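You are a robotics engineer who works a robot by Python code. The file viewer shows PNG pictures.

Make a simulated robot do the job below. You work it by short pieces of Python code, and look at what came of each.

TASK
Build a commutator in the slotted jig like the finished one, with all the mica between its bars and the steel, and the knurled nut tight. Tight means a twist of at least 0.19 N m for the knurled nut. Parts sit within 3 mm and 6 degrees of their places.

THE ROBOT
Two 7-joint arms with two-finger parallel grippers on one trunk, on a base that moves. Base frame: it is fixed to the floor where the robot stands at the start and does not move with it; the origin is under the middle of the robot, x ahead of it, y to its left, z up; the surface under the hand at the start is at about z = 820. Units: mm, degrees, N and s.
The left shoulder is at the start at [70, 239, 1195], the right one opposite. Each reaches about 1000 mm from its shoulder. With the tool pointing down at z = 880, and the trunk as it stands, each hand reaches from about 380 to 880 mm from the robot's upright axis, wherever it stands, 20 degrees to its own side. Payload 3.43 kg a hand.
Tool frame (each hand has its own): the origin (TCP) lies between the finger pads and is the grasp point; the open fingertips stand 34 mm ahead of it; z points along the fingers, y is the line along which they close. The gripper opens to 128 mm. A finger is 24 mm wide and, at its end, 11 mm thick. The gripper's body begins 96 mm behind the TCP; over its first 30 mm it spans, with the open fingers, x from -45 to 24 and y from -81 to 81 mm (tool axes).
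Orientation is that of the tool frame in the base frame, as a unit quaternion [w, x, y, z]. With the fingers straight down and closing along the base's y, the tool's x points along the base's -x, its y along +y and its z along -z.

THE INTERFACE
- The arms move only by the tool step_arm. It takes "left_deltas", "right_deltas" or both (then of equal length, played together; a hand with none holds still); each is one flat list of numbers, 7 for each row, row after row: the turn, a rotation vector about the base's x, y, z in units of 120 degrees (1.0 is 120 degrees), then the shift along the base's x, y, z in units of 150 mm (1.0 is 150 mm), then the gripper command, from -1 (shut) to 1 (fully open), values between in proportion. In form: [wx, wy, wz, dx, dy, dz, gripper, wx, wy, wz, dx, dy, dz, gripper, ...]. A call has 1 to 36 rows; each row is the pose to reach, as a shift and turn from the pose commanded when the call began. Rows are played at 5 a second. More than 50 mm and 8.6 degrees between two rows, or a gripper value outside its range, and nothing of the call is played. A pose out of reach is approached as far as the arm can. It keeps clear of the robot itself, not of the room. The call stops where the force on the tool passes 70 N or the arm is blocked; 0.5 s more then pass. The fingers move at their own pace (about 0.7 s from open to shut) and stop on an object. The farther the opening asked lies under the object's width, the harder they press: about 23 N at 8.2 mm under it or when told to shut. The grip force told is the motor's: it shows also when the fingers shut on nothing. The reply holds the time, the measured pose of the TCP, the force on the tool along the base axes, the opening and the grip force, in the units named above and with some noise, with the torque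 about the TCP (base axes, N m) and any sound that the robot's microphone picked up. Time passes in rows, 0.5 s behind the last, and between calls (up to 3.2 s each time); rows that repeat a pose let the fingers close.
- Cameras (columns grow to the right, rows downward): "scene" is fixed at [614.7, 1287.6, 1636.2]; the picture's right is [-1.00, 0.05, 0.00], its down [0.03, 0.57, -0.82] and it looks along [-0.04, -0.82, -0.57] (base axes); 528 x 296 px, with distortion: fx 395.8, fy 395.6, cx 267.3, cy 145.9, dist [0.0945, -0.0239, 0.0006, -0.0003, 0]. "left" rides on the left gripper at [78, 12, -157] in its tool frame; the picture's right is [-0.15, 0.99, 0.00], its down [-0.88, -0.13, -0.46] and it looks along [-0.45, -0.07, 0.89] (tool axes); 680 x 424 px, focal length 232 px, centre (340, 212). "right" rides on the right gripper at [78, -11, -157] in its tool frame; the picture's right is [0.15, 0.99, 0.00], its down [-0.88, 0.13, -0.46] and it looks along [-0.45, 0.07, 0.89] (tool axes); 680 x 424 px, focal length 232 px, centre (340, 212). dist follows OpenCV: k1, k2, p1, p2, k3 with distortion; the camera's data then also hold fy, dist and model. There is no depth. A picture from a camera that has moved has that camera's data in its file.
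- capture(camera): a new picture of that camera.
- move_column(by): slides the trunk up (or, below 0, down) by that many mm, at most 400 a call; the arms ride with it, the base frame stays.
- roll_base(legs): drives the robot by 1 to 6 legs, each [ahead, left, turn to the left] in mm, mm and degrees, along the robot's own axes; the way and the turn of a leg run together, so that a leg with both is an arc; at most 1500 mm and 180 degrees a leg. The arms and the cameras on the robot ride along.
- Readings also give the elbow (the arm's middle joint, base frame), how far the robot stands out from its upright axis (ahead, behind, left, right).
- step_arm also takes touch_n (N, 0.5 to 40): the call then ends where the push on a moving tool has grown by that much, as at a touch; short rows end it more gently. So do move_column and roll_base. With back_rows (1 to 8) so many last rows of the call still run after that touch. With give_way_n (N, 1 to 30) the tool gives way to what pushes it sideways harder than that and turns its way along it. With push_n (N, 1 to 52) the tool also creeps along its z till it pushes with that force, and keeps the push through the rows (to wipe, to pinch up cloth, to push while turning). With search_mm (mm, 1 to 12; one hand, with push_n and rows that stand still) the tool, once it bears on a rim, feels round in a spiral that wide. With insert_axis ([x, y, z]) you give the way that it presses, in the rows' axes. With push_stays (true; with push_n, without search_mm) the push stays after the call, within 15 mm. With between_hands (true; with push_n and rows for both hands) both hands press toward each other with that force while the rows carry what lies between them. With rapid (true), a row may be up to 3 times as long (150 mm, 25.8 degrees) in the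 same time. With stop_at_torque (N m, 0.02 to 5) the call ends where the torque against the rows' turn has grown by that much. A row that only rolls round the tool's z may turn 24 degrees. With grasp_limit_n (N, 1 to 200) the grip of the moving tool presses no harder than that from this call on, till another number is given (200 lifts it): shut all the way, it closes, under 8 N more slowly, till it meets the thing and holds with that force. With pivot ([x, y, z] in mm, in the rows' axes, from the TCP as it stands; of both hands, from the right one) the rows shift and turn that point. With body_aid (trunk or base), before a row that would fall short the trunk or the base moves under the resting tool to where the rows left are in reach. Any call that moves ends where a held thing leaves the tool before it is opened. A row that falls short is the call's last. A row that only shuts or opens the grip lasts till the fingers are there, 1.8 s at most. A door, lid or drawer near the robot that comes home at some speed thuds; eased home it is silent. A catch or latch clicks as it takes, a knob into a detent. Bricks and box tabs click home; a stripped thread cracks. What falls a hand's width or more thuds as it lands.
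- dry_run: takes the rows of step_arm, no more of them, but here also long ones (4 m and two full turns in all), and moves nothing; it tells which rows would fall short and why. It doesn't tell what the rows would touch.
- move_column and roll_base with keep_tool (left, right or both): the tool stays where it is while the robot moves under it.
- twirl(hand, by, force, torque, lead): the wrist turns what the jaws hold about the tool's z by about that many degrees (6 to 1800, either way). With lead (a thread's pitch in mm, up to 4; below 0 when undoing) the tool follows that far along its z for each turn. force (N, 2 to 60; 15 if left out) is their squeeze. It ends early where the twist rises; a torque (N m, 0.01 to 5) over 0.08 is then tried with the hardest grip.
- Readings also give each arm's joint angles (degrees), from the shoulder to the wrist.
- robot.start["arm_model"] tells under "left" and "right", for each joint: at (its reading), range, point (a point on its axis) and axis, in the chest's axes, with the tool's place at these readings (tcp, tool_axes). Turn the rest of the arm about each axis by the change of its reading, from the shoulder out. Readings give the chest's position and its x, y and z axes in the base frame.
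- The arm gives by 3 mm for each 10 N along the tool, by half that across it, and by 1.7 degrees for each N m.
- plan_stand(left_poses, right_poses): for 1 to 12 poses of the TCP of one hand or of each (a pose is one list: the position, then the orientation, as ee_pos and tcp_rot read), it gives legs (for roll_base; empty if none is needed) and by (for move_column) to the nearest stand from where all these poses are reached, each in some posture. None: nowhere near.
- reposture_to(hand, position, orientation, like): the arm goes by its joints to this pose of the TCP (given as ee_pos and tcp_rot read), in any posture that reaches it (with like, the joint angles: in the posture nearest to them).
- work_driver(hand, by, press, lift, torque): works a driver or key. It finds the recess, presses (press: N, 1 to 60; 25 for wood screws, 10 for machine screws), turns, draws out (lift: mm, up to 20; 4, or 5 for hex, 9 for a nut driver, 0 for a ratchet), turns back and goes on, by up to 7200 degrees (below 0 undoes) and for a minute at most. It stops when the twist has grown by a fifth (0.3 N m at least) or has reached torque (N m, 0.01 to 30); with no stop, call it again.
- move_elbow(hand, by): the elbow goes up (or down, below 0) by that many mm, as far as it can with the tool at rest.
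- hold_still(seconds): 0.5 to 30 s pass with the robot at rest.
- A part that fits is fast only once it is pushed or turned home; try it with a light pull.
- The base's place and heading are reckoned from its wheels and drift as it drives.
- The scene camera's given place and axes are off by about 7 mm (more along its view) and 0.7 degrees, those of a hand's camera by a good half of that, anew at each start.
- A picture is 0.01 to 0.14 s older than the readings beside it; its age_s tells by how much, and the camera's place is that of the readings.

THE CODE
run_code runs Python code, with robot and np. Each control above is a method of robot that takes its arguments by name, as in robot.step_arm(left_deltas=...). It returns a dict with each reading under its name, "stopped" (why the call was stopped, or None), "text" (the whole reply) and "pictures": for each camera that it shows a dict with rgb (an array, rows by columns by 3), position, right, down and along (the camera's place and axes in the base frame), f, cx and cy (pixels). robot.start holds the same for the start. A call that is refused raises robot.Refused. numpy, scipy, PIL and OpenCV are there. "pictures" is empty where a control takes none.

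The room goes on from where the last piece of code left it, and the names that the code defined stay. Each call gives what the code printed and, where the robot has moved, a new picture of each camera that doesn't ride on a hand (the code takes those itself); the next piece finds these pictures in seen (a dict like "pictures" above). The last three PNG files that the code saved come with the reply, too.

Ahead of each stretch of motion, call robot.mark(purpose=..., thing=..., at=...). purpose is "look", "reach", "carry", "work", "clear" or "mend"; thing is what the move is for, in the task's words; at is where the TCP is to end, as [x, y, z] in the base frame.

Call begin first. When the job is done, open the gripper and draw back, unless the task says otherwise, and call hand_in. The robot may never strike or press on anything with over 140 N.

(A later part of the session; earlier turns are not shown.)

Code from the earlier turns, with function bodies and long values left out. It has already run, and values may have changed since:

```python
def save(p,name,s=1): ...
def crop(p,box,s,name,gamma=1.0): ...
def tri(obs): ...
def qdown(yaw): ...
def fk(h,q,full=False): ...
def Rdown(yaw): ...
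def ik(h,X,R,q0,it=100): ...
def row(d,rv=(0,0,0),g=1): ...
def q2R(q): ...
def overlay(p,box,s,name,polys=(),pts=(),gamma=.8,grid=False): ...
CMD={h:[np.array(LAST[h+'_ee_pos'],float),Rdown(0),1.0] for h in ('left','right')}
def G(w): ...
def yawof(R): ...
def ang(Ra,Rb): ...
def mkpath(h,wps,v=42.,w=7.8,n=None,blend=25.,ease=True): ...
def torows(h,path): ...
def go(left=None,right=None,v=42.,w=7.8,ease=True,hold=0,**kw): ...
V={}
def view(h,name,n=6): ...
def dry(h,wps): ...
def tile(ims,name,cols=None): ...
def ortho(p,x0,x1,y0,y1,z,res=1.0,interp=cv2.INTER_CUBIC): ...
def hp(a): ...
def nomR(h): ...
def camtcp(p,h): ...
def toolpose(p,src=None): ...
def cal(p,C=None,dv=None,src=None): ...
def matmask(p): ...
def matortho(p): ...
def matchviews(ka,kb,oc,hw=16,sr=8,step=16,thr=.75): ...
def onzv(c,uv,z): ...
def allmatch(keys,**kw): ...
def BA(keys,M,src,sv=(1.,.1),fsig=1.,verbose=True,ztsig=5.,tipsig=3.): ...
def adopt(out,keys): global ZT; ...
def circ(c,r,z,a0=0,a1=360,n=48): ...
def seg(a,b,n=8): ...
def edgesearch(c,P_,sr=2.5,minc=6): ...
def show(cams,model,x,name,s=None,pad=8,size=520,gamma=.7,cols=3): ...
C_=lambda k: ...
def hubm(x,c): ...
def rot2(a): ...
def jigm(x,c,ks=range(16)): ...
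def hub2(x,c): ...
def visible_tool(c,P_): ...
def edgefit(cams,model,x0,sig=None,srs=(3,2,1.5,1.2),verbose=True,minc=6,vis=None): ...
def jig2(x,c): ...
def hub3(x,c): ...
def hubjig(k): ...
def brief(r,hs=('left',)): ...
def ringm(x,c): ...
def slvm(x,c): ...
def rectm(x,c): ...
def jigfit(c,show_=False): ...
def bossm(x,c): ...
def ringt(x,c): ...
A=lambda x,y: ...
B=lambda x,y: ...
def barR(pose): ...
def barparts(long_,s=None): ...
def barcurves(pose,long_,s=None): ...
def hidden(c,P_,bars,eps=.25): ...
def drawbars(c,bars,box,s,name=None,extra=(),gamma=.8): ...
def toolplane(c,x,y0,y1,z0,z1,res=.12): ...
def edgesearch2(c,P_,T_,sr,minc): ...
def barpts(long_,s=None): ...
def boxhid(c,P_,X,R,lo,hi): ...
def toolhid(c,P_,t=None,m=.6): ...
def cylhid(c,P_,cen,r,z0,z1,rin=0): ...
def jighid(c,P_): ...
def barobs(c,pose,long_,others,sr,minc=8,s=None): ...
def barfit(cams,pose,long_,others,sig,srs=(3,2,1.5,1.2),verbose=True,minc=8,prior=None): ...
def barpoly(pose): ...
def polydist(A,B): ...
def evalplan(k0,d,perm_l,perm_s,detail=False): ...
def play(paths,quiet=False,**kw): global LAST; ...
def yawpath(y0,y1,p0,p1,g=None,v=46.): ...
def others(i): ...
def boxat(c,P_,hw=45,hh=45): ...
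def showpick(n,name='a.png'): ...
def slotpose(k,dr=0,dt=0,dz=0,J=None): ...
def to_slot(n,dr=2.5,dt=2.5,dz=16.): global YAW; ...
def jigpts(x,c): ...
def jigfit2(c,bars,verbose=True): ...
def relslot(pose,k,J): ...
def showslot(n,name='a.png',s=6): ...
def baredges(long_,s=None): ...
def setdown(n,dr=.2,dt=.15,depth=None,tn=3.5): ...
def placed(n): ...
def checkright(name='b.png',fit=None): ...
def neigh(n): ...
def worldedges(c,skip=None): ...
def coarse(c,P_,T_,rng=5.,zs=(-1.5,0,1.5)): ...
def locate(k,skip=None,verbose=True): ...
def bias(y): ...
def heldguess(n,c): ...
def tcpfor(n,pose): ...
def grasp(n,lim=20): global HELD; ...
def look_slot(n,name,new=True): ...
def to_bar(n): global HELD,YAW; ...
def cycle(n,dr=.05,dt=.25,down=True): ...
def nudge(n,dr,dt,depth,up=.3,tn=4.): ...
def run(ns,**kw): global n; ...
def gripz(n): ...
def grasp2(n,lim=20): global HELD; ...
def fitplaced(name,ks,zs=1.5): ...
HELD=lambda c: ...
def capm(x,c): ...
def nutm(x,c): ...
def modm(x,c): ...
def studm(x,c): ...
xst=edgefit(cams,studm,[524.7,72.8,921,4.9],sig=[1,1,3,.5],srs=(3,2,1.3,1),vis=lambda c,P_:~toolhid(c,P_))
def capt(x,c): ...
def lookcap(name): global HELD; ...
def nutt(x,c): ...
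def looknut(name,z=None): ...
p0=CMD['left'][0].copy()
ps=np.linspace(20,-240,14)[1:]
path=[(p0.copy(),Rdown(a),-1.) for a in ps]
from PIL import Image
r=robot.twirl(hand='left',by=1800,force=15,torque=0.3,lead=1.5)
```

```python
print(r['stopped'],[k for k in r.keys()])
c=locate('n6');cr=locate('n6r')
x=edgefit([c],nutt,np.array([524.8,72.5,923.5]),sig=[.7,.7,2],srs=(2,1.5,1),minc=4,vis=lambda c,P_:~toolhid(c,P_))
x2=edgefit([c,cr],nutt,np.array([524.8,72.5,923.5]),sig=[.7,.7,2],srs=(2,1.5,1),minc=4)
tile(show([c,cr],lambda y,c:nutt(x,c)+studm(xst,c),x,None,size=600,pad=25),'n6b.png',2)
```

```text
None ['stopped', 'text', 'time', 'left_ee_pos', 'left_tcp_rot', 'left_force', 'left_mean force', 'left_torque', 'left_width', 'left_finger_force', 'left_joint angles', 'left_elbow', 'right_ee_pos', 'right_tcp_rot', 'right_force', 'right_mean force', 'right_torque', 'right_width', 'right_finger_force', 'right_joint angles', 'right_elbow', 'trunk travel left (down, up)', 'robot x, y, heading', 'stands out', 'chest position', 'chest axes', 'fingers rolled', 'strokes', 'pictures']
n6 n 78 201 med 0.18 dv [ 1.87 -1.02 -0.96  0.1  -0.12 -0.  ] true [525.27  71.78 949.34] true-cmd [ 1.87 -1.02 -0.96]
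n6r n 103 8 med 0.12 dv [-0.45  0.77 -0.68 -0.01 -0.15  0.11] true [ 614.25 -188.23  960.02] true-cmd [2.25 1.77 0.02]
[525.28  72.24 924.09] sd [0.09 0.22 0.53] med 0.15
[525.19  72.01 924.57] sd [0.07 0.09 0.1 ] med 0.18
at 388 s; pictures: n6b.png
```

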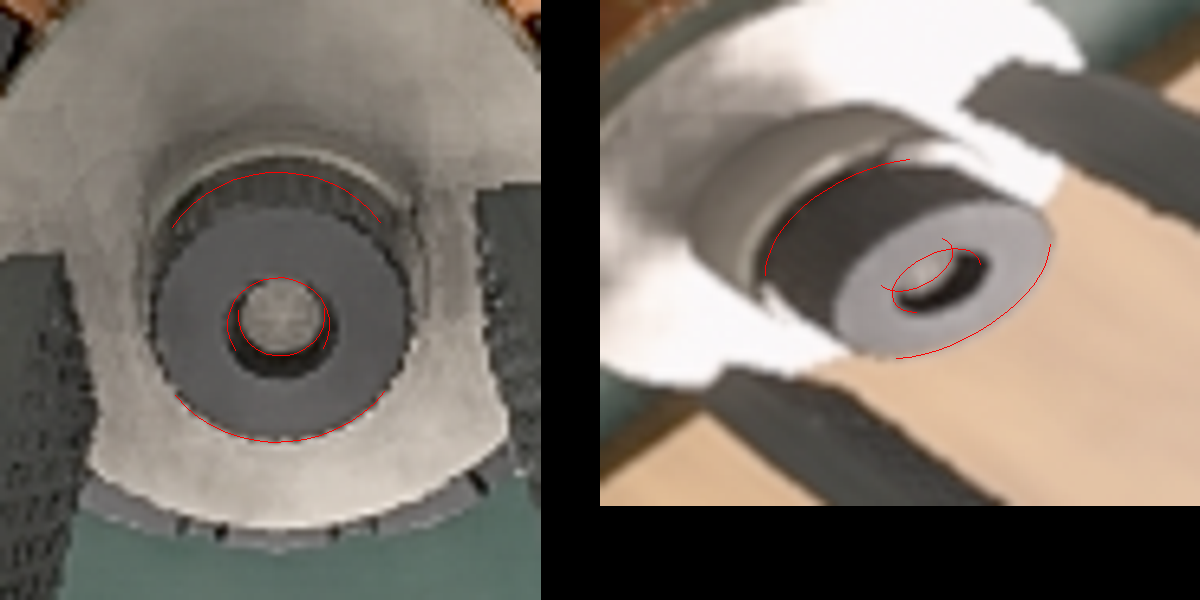

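```python
robot.mark(purpose='work',thing='knurled nut',at=[525.0,72.3,947.0])
r=robot.twirl(hand='left',by=1080,force=15,torque=0.3,lead=1.5)
LAST=r
print(r['text'])
CMD['left']=[np.array(r['left_ee_pos'],float),q2R(r['left_tcp_rot']),G(r['left_width'])]
print(yawof(CMD['left'][1]))
view('left','n7',4);view('right','n7r',4)
c=locate('n7');cr=locate('n7r')
x2=edgefit([c,cr],nutt,np.array([525.0,72.3,922.0]),sig=[.7,.7,2],srs=(2,1.5,1),minc=4)
tile(show([c,cr],lambda y,c:nutt(x2,c)+studm(xst,c),x2,None,size=600,pad=25),'n7b.png',2)
tile([crop(V['n7'],(280,130,410,240),5,None,.7),crop(V['n7r'],(520,180,680,320),4,None,.7)],'n7.png',2)
```

```text
time: 411.1
left_ee_pos: [525.6, 73.0, 948.9]
left_tcp_rot: [0.0, 0.937, -0.35, -0.006]
left_force: [0.5, -0.3, 0.1]
left_mean force: [-0.14, -0.05, -0.16]
left_torque: [0.02, 0.01, -0.01]
left_width: 51.2
left_finger_force: 0.0
left_joint angles: [81.6, 4.0, -82.7, 106.2, 84.1, -98.7, -119.7]
left_elbow: [555.3, 406.6, 1140.3]
right_ee_pos: [614.7, -189.0, 960.6]
right_tcp_rot: [-0.001, -0.214, 0.977, -0.001]
right_force: [-0.5, 0.0, 0.4]
right_mean force: [0.0, 0.15, 0.07]
right_torque: [0.0, 0.01, -0.01]
right_width: 98.2
right_finger_force: 0.1
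right_joint angles: [82.9, 60.0, -80.4, 110.7, -92.3, 94.6, -154.4]
right_elbow: [370.2, -421.0, 1173.6]
trunk travel left (down, up): [-679.0, 261.0]
robot x, y, heading: [61.3, 168.0, -0.1]
stands out: [610.0, 299.0, 309.0, 674.0]
chest position: [64.8, 168.3, 1199.0]
chest axes: [[1.0, 0.0, -0.0041], [0.0, 1.0, 0.0018], [0.0041, -0.0018, 1.0]]
fingers rolled: 140.0
strokes: 3
stopped: the twist at the wrist rose to the torque asked for
139.03675780647976
n7 n 111 223 med 0.17 dv [ 0.22 -1.09 -0.71  0.15  0.11  0.06] true [525.82  71.91 948.19] true-cmd [ 0.22 -1.09 -0.71]
n7r n 102 8 med 0.19 dv [-0.37  0.68 -0.71  0.02 -0.16  0.11] true [ 614.33 -188.32  959.89] true-cmd [ 2.33  1.68 -0.11]
[524.86  72.46 922.49] sd [0.08 0.11 0.17] med 0.26
at 411 s; pictures: scene, n7b.png, n7.png
```

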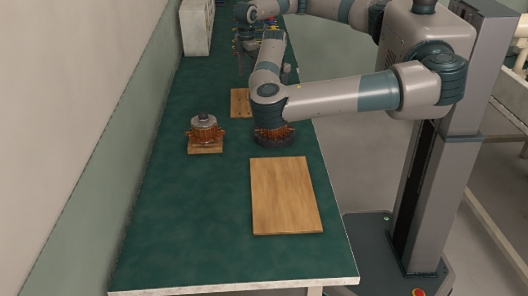

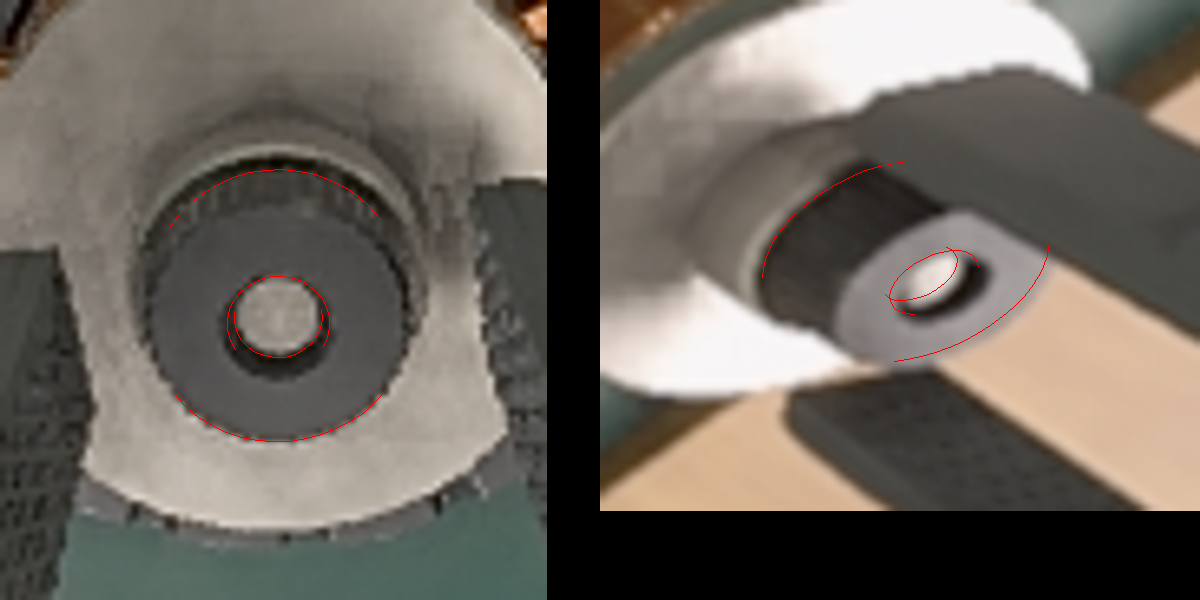

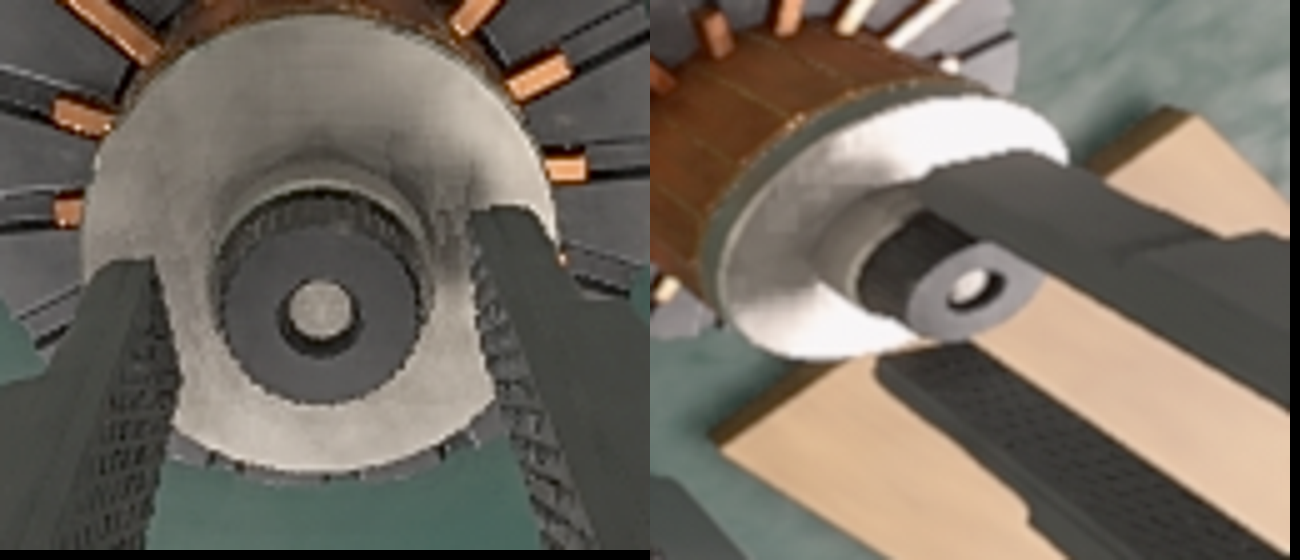

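```python
view('left','n8',12);view('right','n8r',12)
from PIL import Image
Image.fromarray(np.clip(V['n8r']['rgb'],0,255).astype(np.uint8)).resize((1360,848),Image.BICUBIC).save('n8rfull.png')
Image.fromarray(np.clip(V['n8']['rgb'],0,255).astype(np.uint8)).resize((1360,848),Image.BICUBIC).save('n8full.png')
tile([crop(V['n6r'],(555,215,630,275),9,None,.55),crop(V['n8r'],(555,215,630,275),9,None,.55)],'n8c.png',2)
print(list(V.keys()))
```

```text
['L1', 'R1', 'L2', 'R2', 'L3', 'L4', 'R3', 'L5', 'L6', 'L7', 'R4', 'L8', 'R5', 'L9', 'R6', 'L10', 'L11', 'R7', 'L12', 'L13', 'L14', 'R8', 'L15', 'R9', 'L16', 'R10', 'R11', 'L17', 'R12', 'L18', 'R13', 'L19', 'L20', 'R14', 'L21', 'L22', 'R15', 'P0', 'R16', 'G0', 'S0', 'D0', 'D0b', 'P1', 'RR', 'S1', 'D1', 'P2', 'S2', 'D2', 'P3', 'S3', 'D3', 'P4', 'G4', 'S4', 'D4', 'P5', 'G5', 'S5', 'D5', 'P6', 'G6', 'S6', 'D6', 'P7', 'G7', 'S7', 'D7', 'D7b', 'P8', 'G8', 'S8', 'D8', 'P9', 'G9', 'S9', 'D9', 'P10', 'G10', 'S10', 'D10', 'P11', 'G11', 'S11', 'D11', 'P12', 'G12', 'S12', 'D12', 'P13', 'G13', 'S13', 'D13', 'D13b', 'P14', 'Q14', 'G14', 'S14', 'D14', 'D14b', 'E14', 'P15', 'Q15', 'G15', 'S15', 'S15b', 'D15', 'E15', 'C0', 'U0', 'C1', 'U1', 'U2', 'C2', 'U3', 'C3', 'U4', 'C4', 'C5', 'C5r', 'C6', 'C6r', 'N0', 'N0r', 'N1', 'N2', 'N3', 'N3r', 'n3', 'n3r', 'n4', 'n4r', 'n5', 'n5r', 'n6', 'n6r', 'n7', 'n7r', 'n8', 'n8r']
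at 411 s; pictures: n8rfull.png, n8full.png, n8c.png
```

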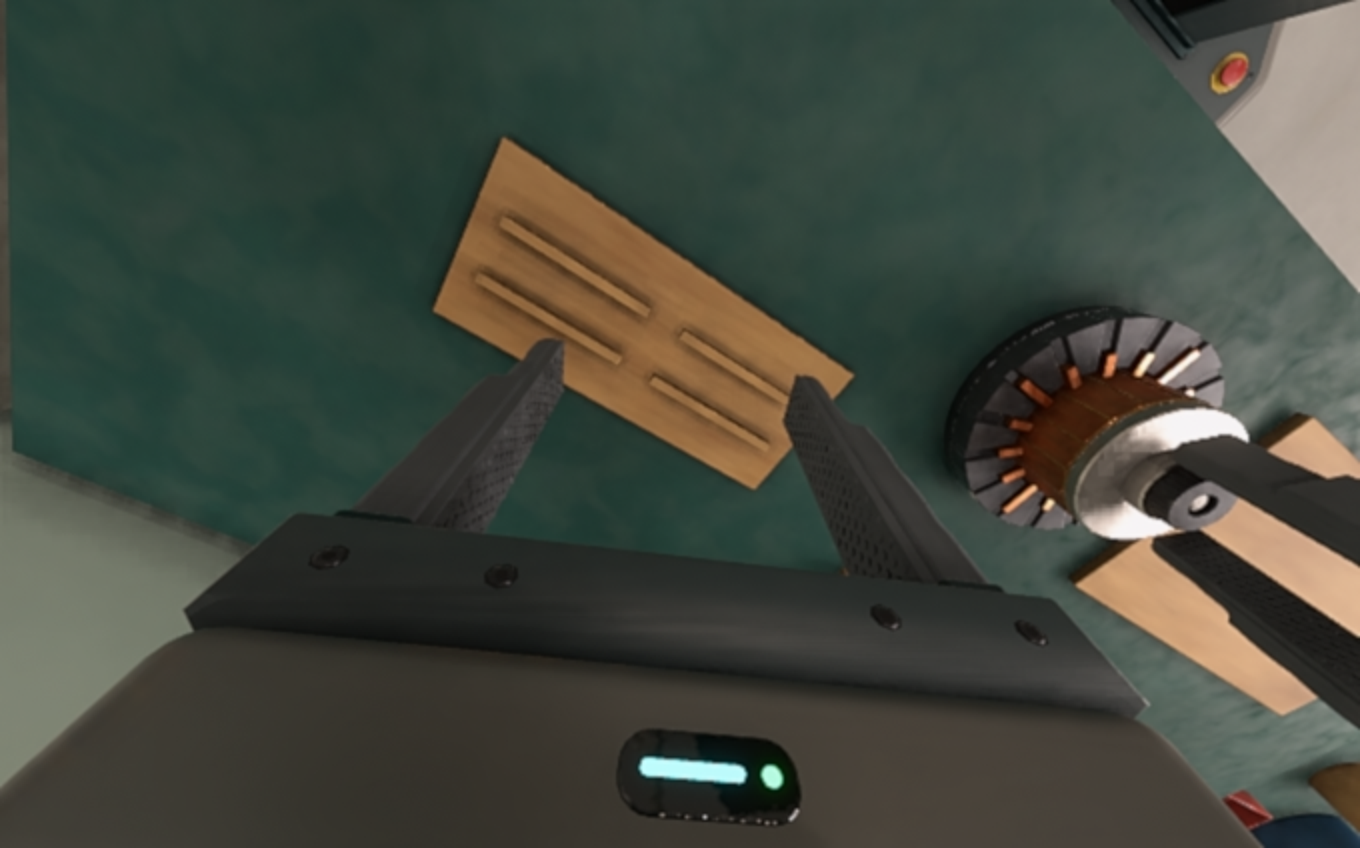

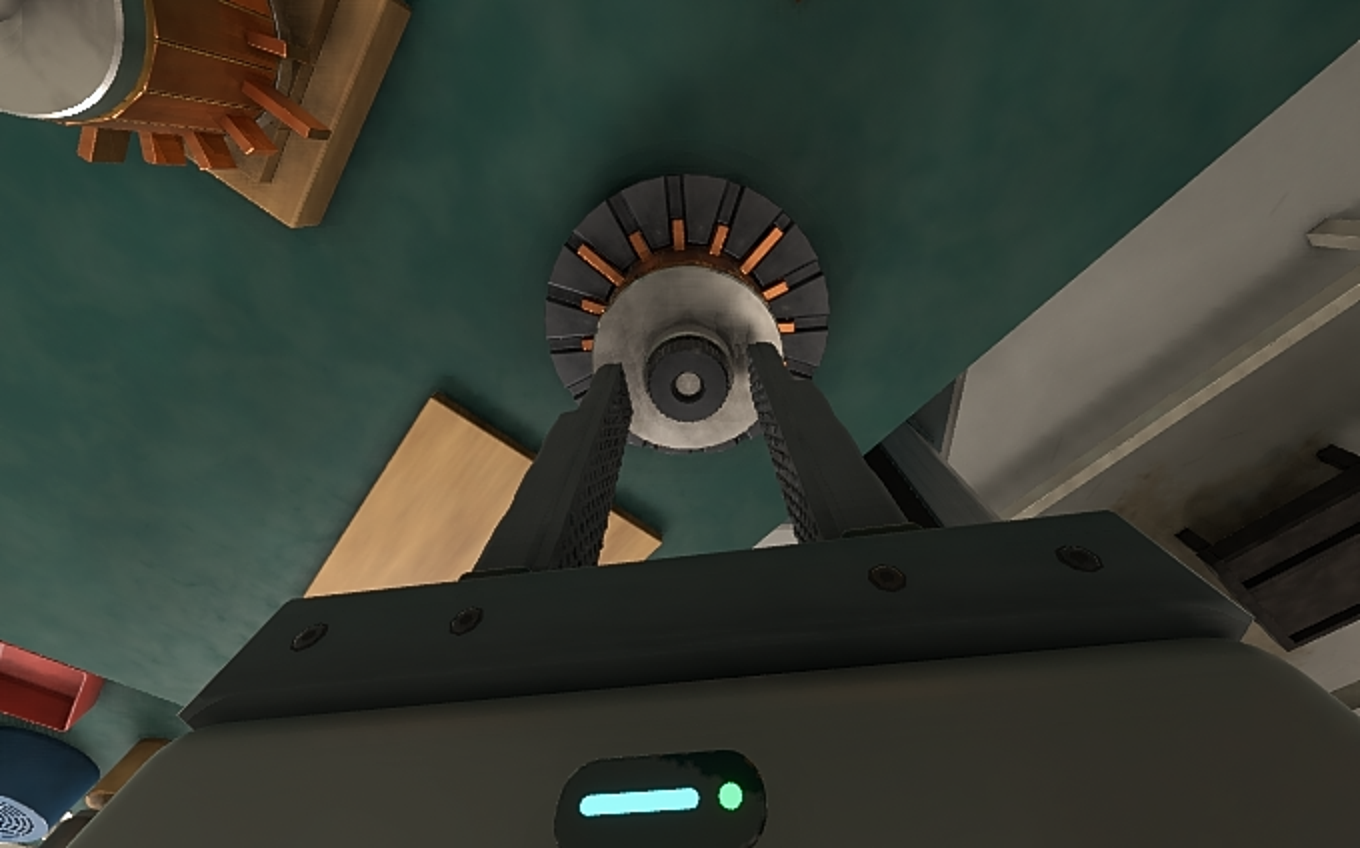

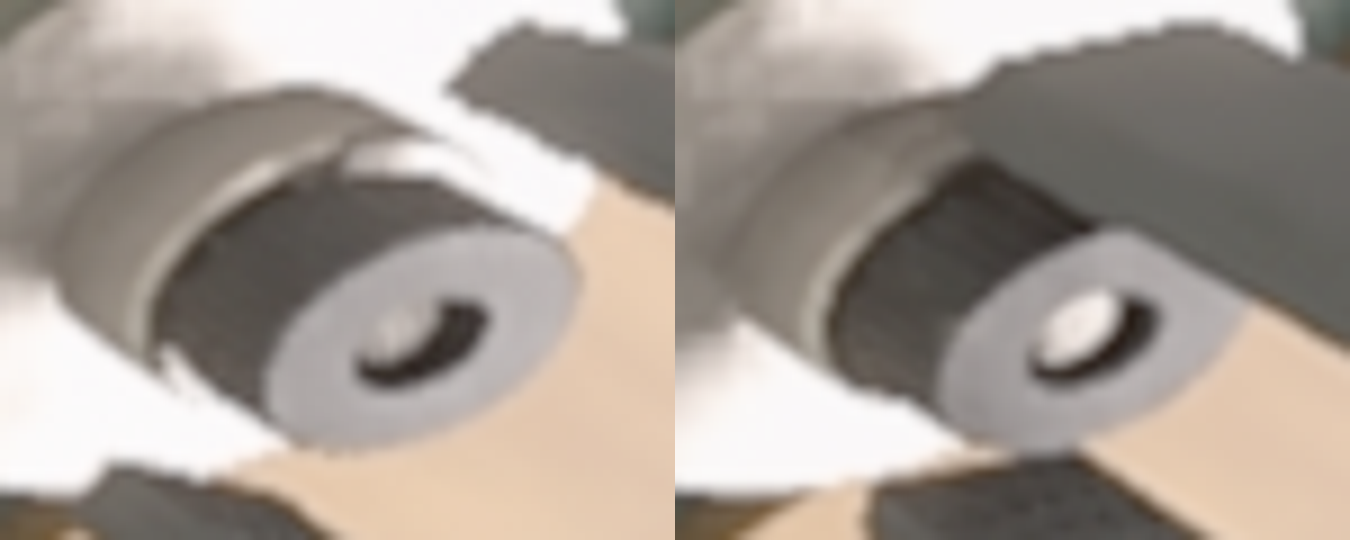

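```python
def pj(p,P):
    d=np.asarray(P,float)-np.array(p['position']);z=d@np.array(p['along'])
    return np.array([p['cx']+p['f']*(d@np.array(p['right']))/z,p['cy']+p['f']*(d@np.array(p['down']))/z]),z
L=[]
for k,p in V.items():
    uv,z=pj(p,[774,104,940])
    if z>0 and 25<uv[0]<655 and 25<uv[1]<250: L.append((z,k,uv.round(),np.round(p['position'])))
for l in sorted(L,key=lambda t:t[0])[:30]: print(l)
```

```text
(np.float64(207.2005999999999), 'L4', array([ 29., 216.]), array([ 719.,  393., 1123.]))
(np.float64(273.12337000000014), 'L3', array([113., 204.]), array([ 699.,  385., 1188.]))
(np.float64(318.75555), 'R1', array([246., 176.]), array([ 656.,  217., 1246.]))
at 411 s; pictures: none, as the robot has not moved
```

```python
L=[]
for k,p in V.items():
    uv,z=pj(p,[774,104,940])
    if z>0 and 8<uv[0]<672 and 8<uv[1]<300: L.append((z,k,uv.round(),np.round(p['position'])))
L=sorted(L,key=lambda t:t[0])
for l in L: print(l)
ims=[]
for z,k,uv,_ in L[:8]:
    h=int(232*45/z)
    b=(int(max(0,uv[0]-h)),int(max(0,uv[1]-h)),int(min(680,uv[0]+h)),int(min(424,uv[1]+h)))
    ims.append(crop(V[k],b,450/(2*h),None,.55))
tile(ims,'mod.png',4)
```

```text
(np.float64(166.84765999999996), 'D0b', array([639., 273.]), array([ 537.,  161., 1068.]))
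(np.float64(172.74274000000005), 'D0', array([626., 268.]), array([ 539.,  162., 1074.]))
(np.float64(179.76113), 'S0', array([612., 256.]), array([ 541.,  160., 1084.]))
(np.float64(207.2005999999999), 'L4', array([ 29., 216.]), array([ 719.,  393., 1123.]))
(np.float64(273.12337000000014), 'L3', array([113., 204.]), array([ 699.,  385., 1188.]))
(np.float64(318.75555), 'R1', array([246., 176.]), array([ 656.,  217., 1246.]))
(np.float64(336.12143000000003), 'R2', array([370., 284.]), array([ 537.,   27., 1192.]))
at 411 s; pictures: mod.png
```

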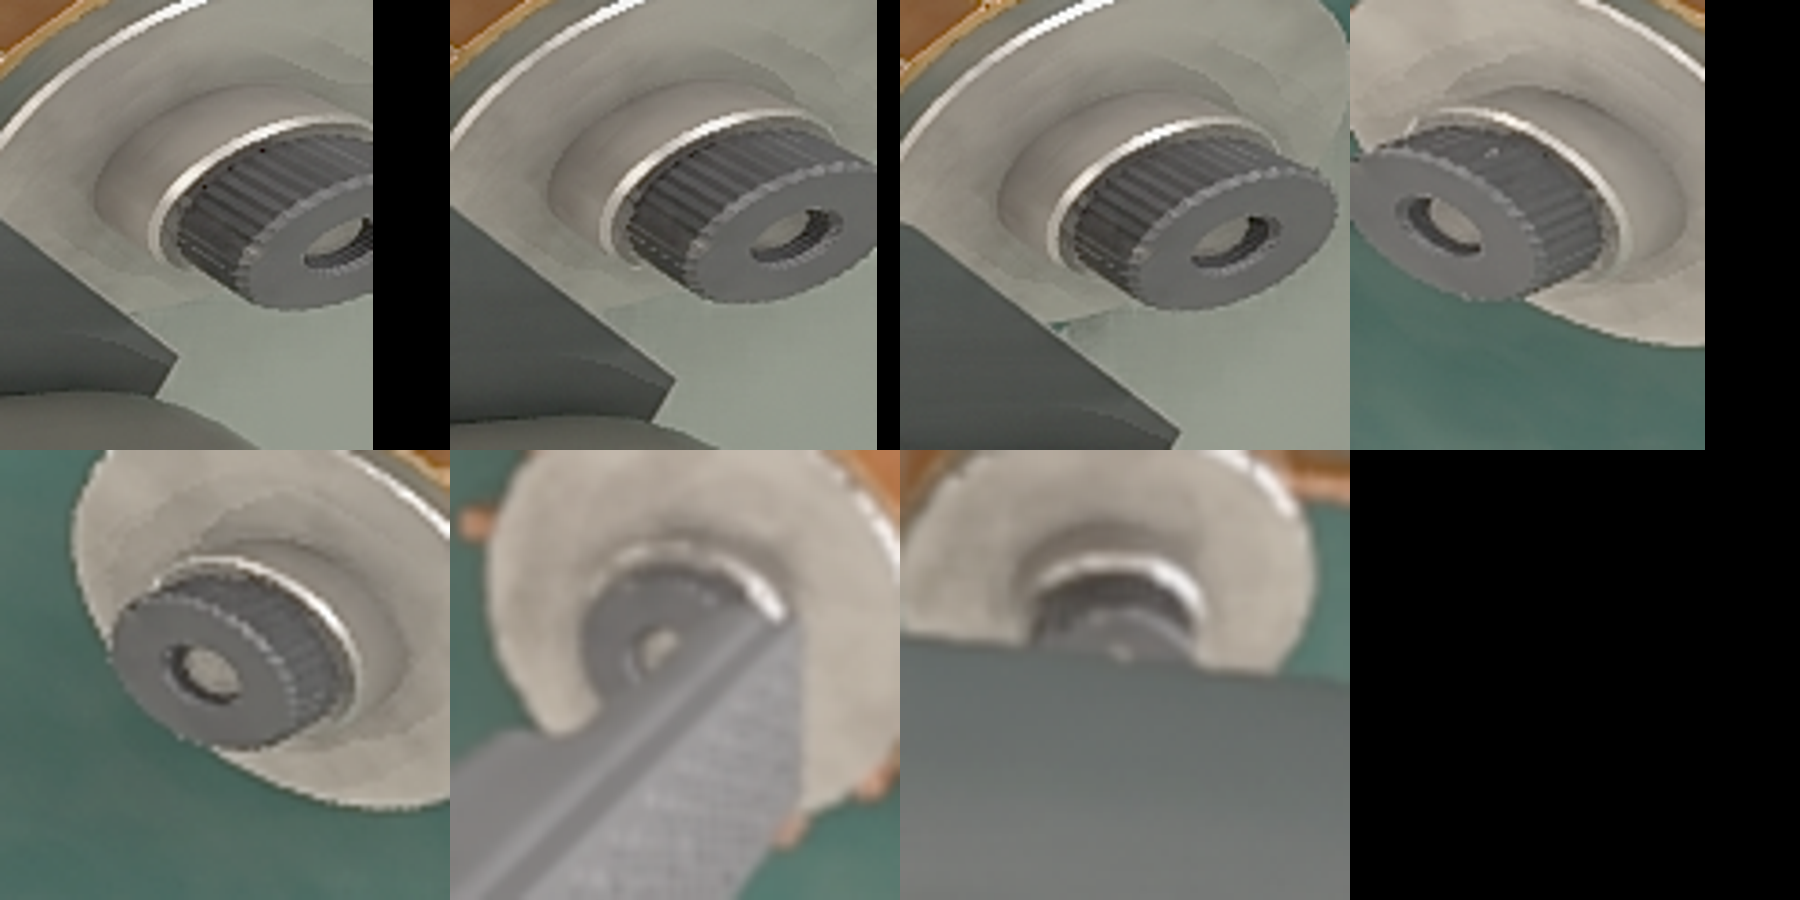

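```python
def stack(x,c):
    # x: cx,cy, z flange, z nut, z stud
    a=np.degrees(np.arctan2(c['position'][1]-x[1],c['position'][0]-x[0]))
    return [circ(x[:2],44.2,x[2],a-70,a+70,30),circ(x[:2],16.2,x[3],a-70,a+70,16),circ(x[:2],16.4,x[3],a+110,a+250,16),circ(x[:2],4.9,x[4],a+120,a+240,10)]
ims=[]
cs=[C_(k) for k in ('S0','D0','L4','L3')]
for c in cs:
    x=edgefit([c],stack,np.array([774,104,918.5,943,940.3]),sig=[3,3,.01,3,3],srs=(4,3,2,1.5,1),minc=3)
    print('model nut-flange %.2f  nut-stud %.2f'%(x[3]-x[2],x[3]-x[4]))
    ims+=show([c],stack,x,None,size=520,pad=4,gamma=.55)
for k in ('n6r','n8r'):
    c=locate(k,verbose=False)
    x=edgefit([c],stack,np.array([524.9,72.4,898.5,924,920.5]),sig=[1,1,.01,2,2],srs=(2,1.5,1),minc=3)
    print(k,'nut-flange %.2f  nut-stud %.2f'%(x[3]-x[2],x[3]-x[4]))
    ims+=show([c],stack,x,None,size=520,pad=4,gamma=.55)
tile(ims,'stack.png',3)
```

```text
[774.07 104.29 918.5  943.12 940.69] sd [0.08 0.07 0.01 0.07 0.08] med 0.12
model nut-flange 24.62  nut-stud 2.43
[774.24 103.94 918.5  942.23 940.75] sd [0.08 0.07 0.01 0.07 0.07] med 0.08
model nut-flange 23.73  nut-stud 1.48
[774.35 103.57 918.5  942.   940.5 ] sd [0.08 0.08 0.01 0.09 0.09] med 0.10
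model nut-flange 23.50  nut-stud 1.50
[774.25 103.87 918.5  941.85 940.57] sd [0.09 0.11 0.01 0.14 0.16] med 0.13
model nut-flange 23.35  nut-stud 1.29
[525.1   74.12 898.5  923.49 920.71] sd [0.09 0.13 0.01 0.1  0.13] med 0.18
n6r nut-flange 24.99  nut-stud 2.78
[525.47  74.09 898.5  923.26 921.22] sd [0.1  0.12 0.01 0.11 0.12] med 0.18
n8r nut-flange 24.76  nut-stud 2.03
at 411 s; pictures: stack.png
```

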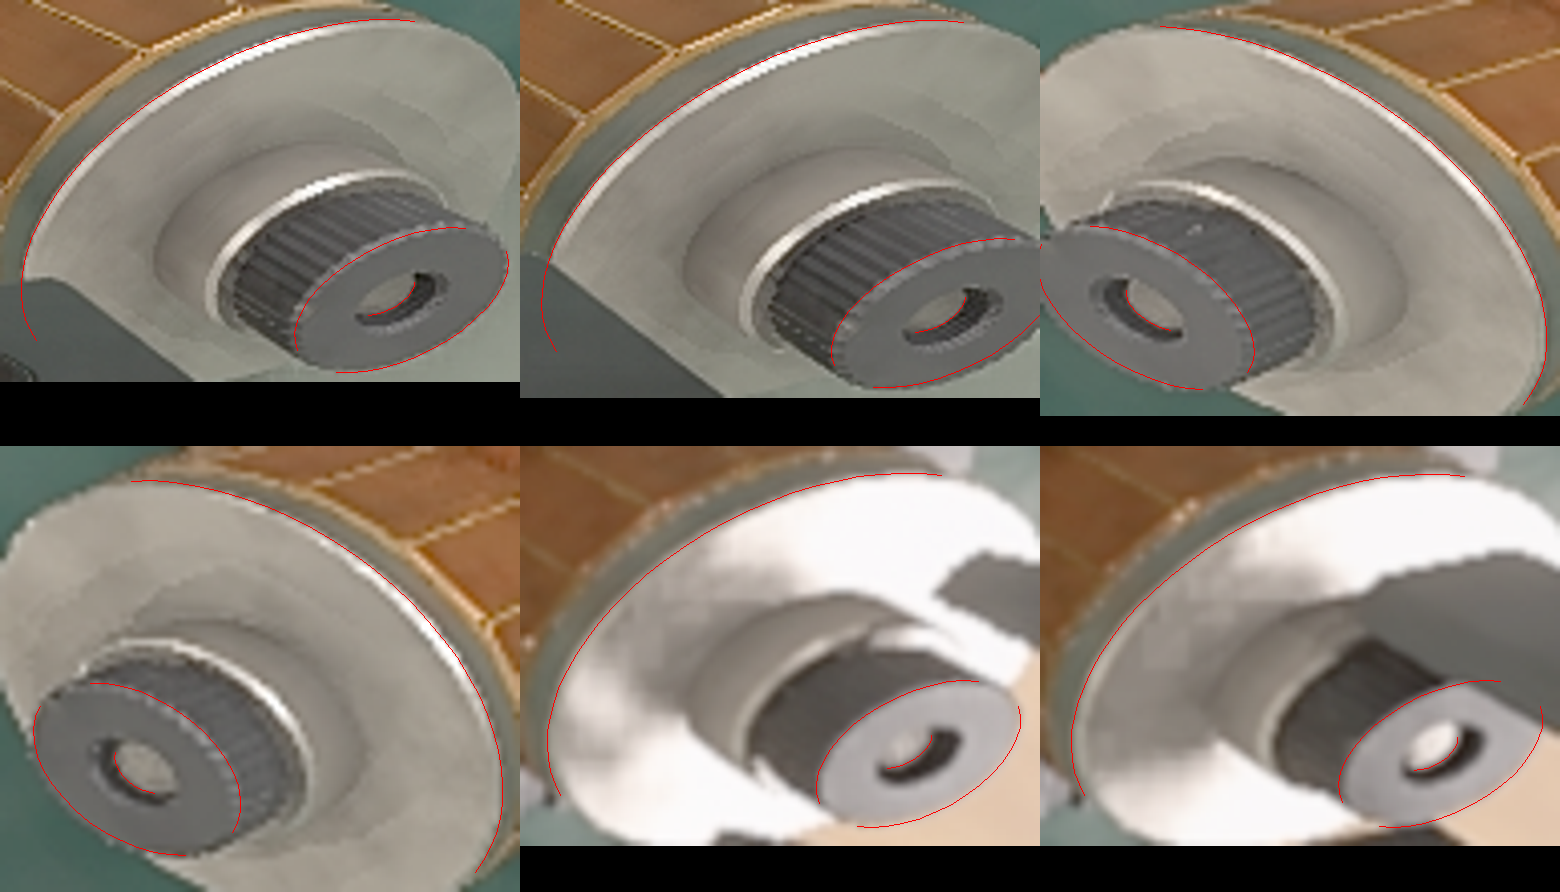

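```python
p0=CMD['left'][0].copy();R=Rdown(yawof(CMD['left'][1]))
end=np.array([610.,235.,1015.])
robot.mark(purpose='clear',thing='knurled nut',at=list(end))
wp=[(p0+[0,0,36],R,G(75)),(p0+[14,28,58],R,G(110)),(end,R,1.0)]
pth=mkpath('left',wp,42.,7.8,ease=True)
print(robot.dry_run(left_deltas=torows('left',pth))['text'][:300])
for p,_,g in pth: print(p.round(1),round(g,2))
```

```text
every row is in reach
[525.6  73.  962.6] -0.06
[531.2  84.2 993.7] 0.39
[ 548.   117.  1007.9] 0.75
[ 567.1  153.3 1010.1] 0.83
[ 586.2  189.6 1012.3] 0.9
[ 603.6  222.9 1014.3] 0.97
[ 610.  235. 1015.] 1.0
at 411 s; pictures: scene
```

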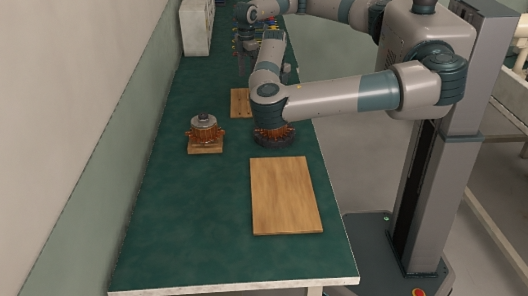

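```python
r=play({'left':pth})
view('left','f1',10);view('right','f1r',10)
Image.fromarray(np.clip(V['f1']['rgb'],0,255).astype(np.uint8)).resize((1360,848),Image.BICUBIC).save('f1full.png')
ims=[]
for k in ('f1','f1r'):
    uv,z=pj(V[k],[524.7,72.7,880]);h=int(232*115/z)
    b=(int(max(0,uv[0]-h)),int(max(0,uv[1]-h)),int(min(680,uv[0]+h)),int(min(424,uv[1]+h)))
    ims.append(crop(V[k],b,850/(2*h),None,.65))
tile(ims,'f1c.png',2)
```

```text
left t 413.0 pos [608.0, 234.5, 1017.0] err [-2.  -0.5  2. ] yaw 138.9 rerr [-0.32  0.12 -0.15] F [-0.8, 0.0, -0.3] T [-0.03, 0.01, 0.0] w 126.1 gf 0.1 q [  89   25  -80  108   92  -99 -138]
at 413 s; pictures: scene, f1full.png, f1c.png
```

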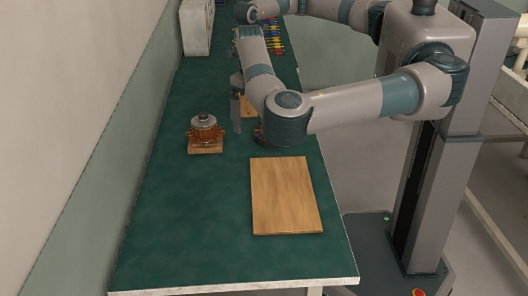

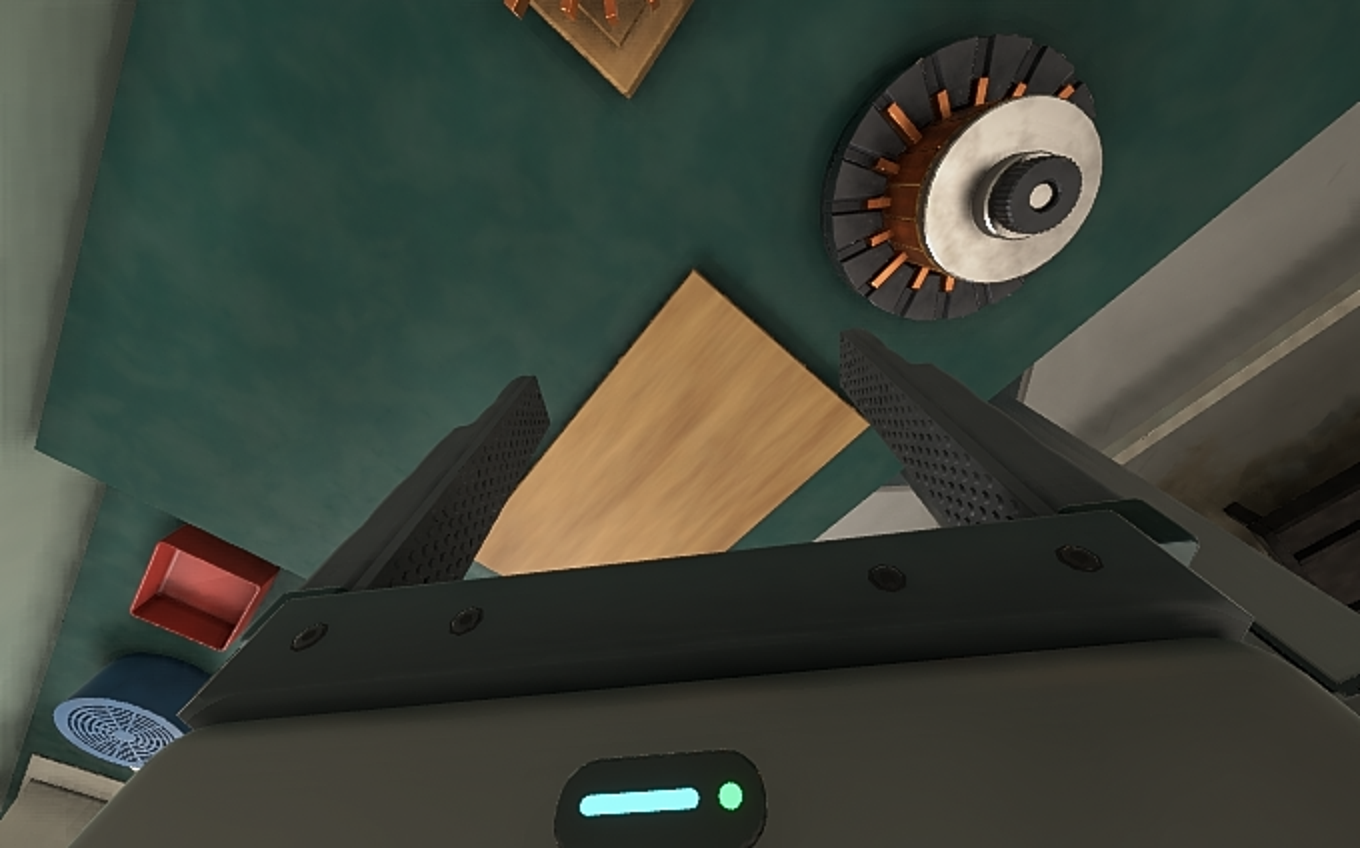

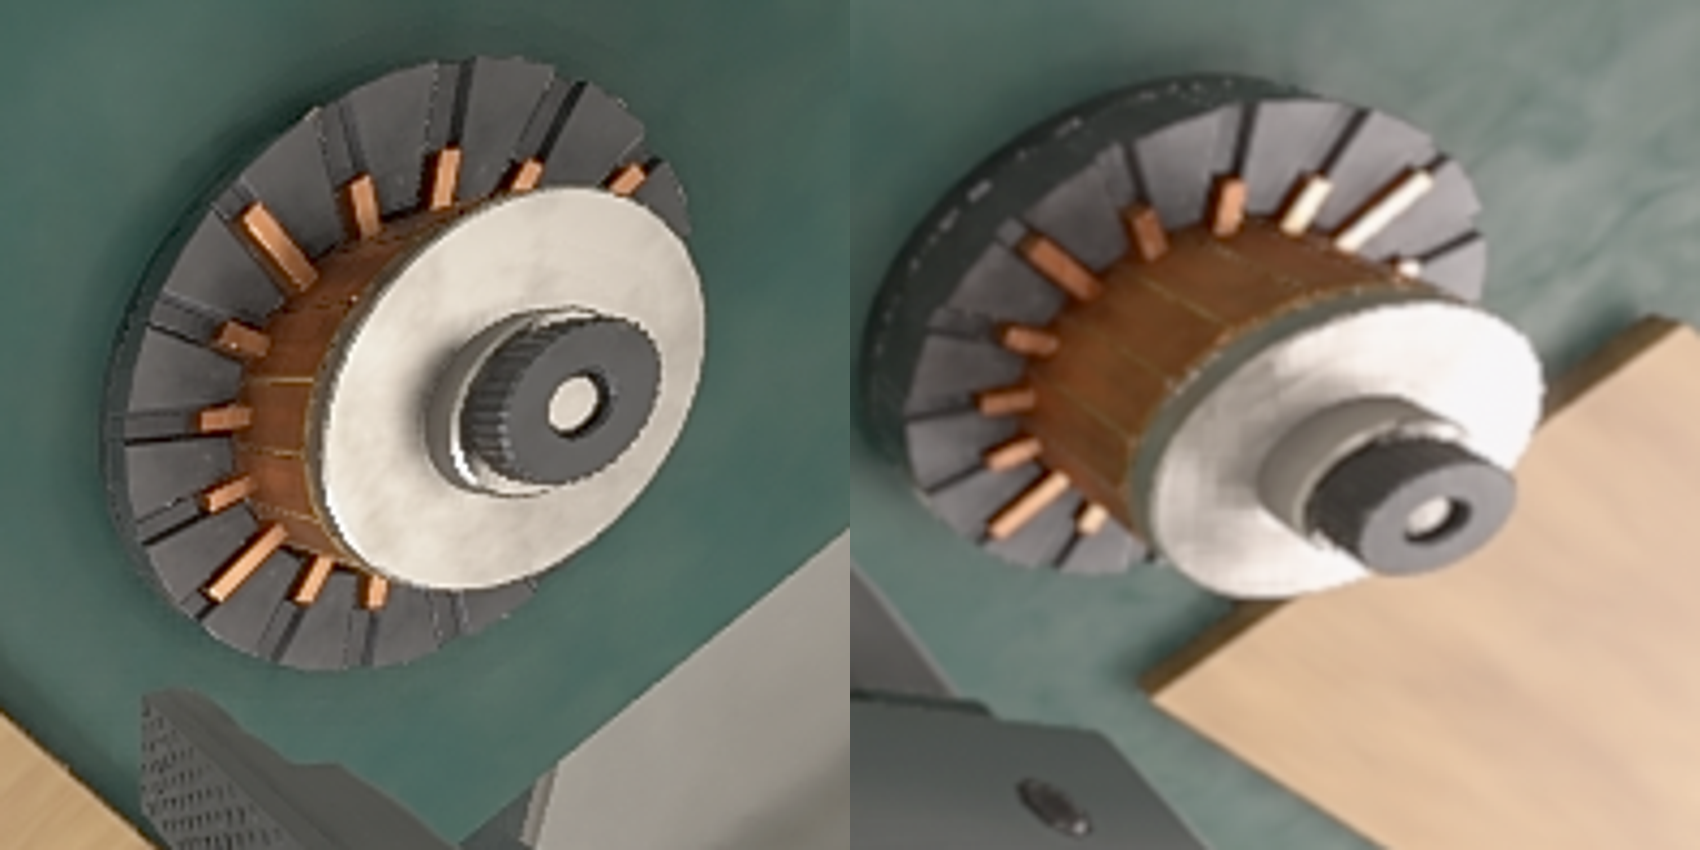

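Request:
hand_in()

```text
Handed in.
```

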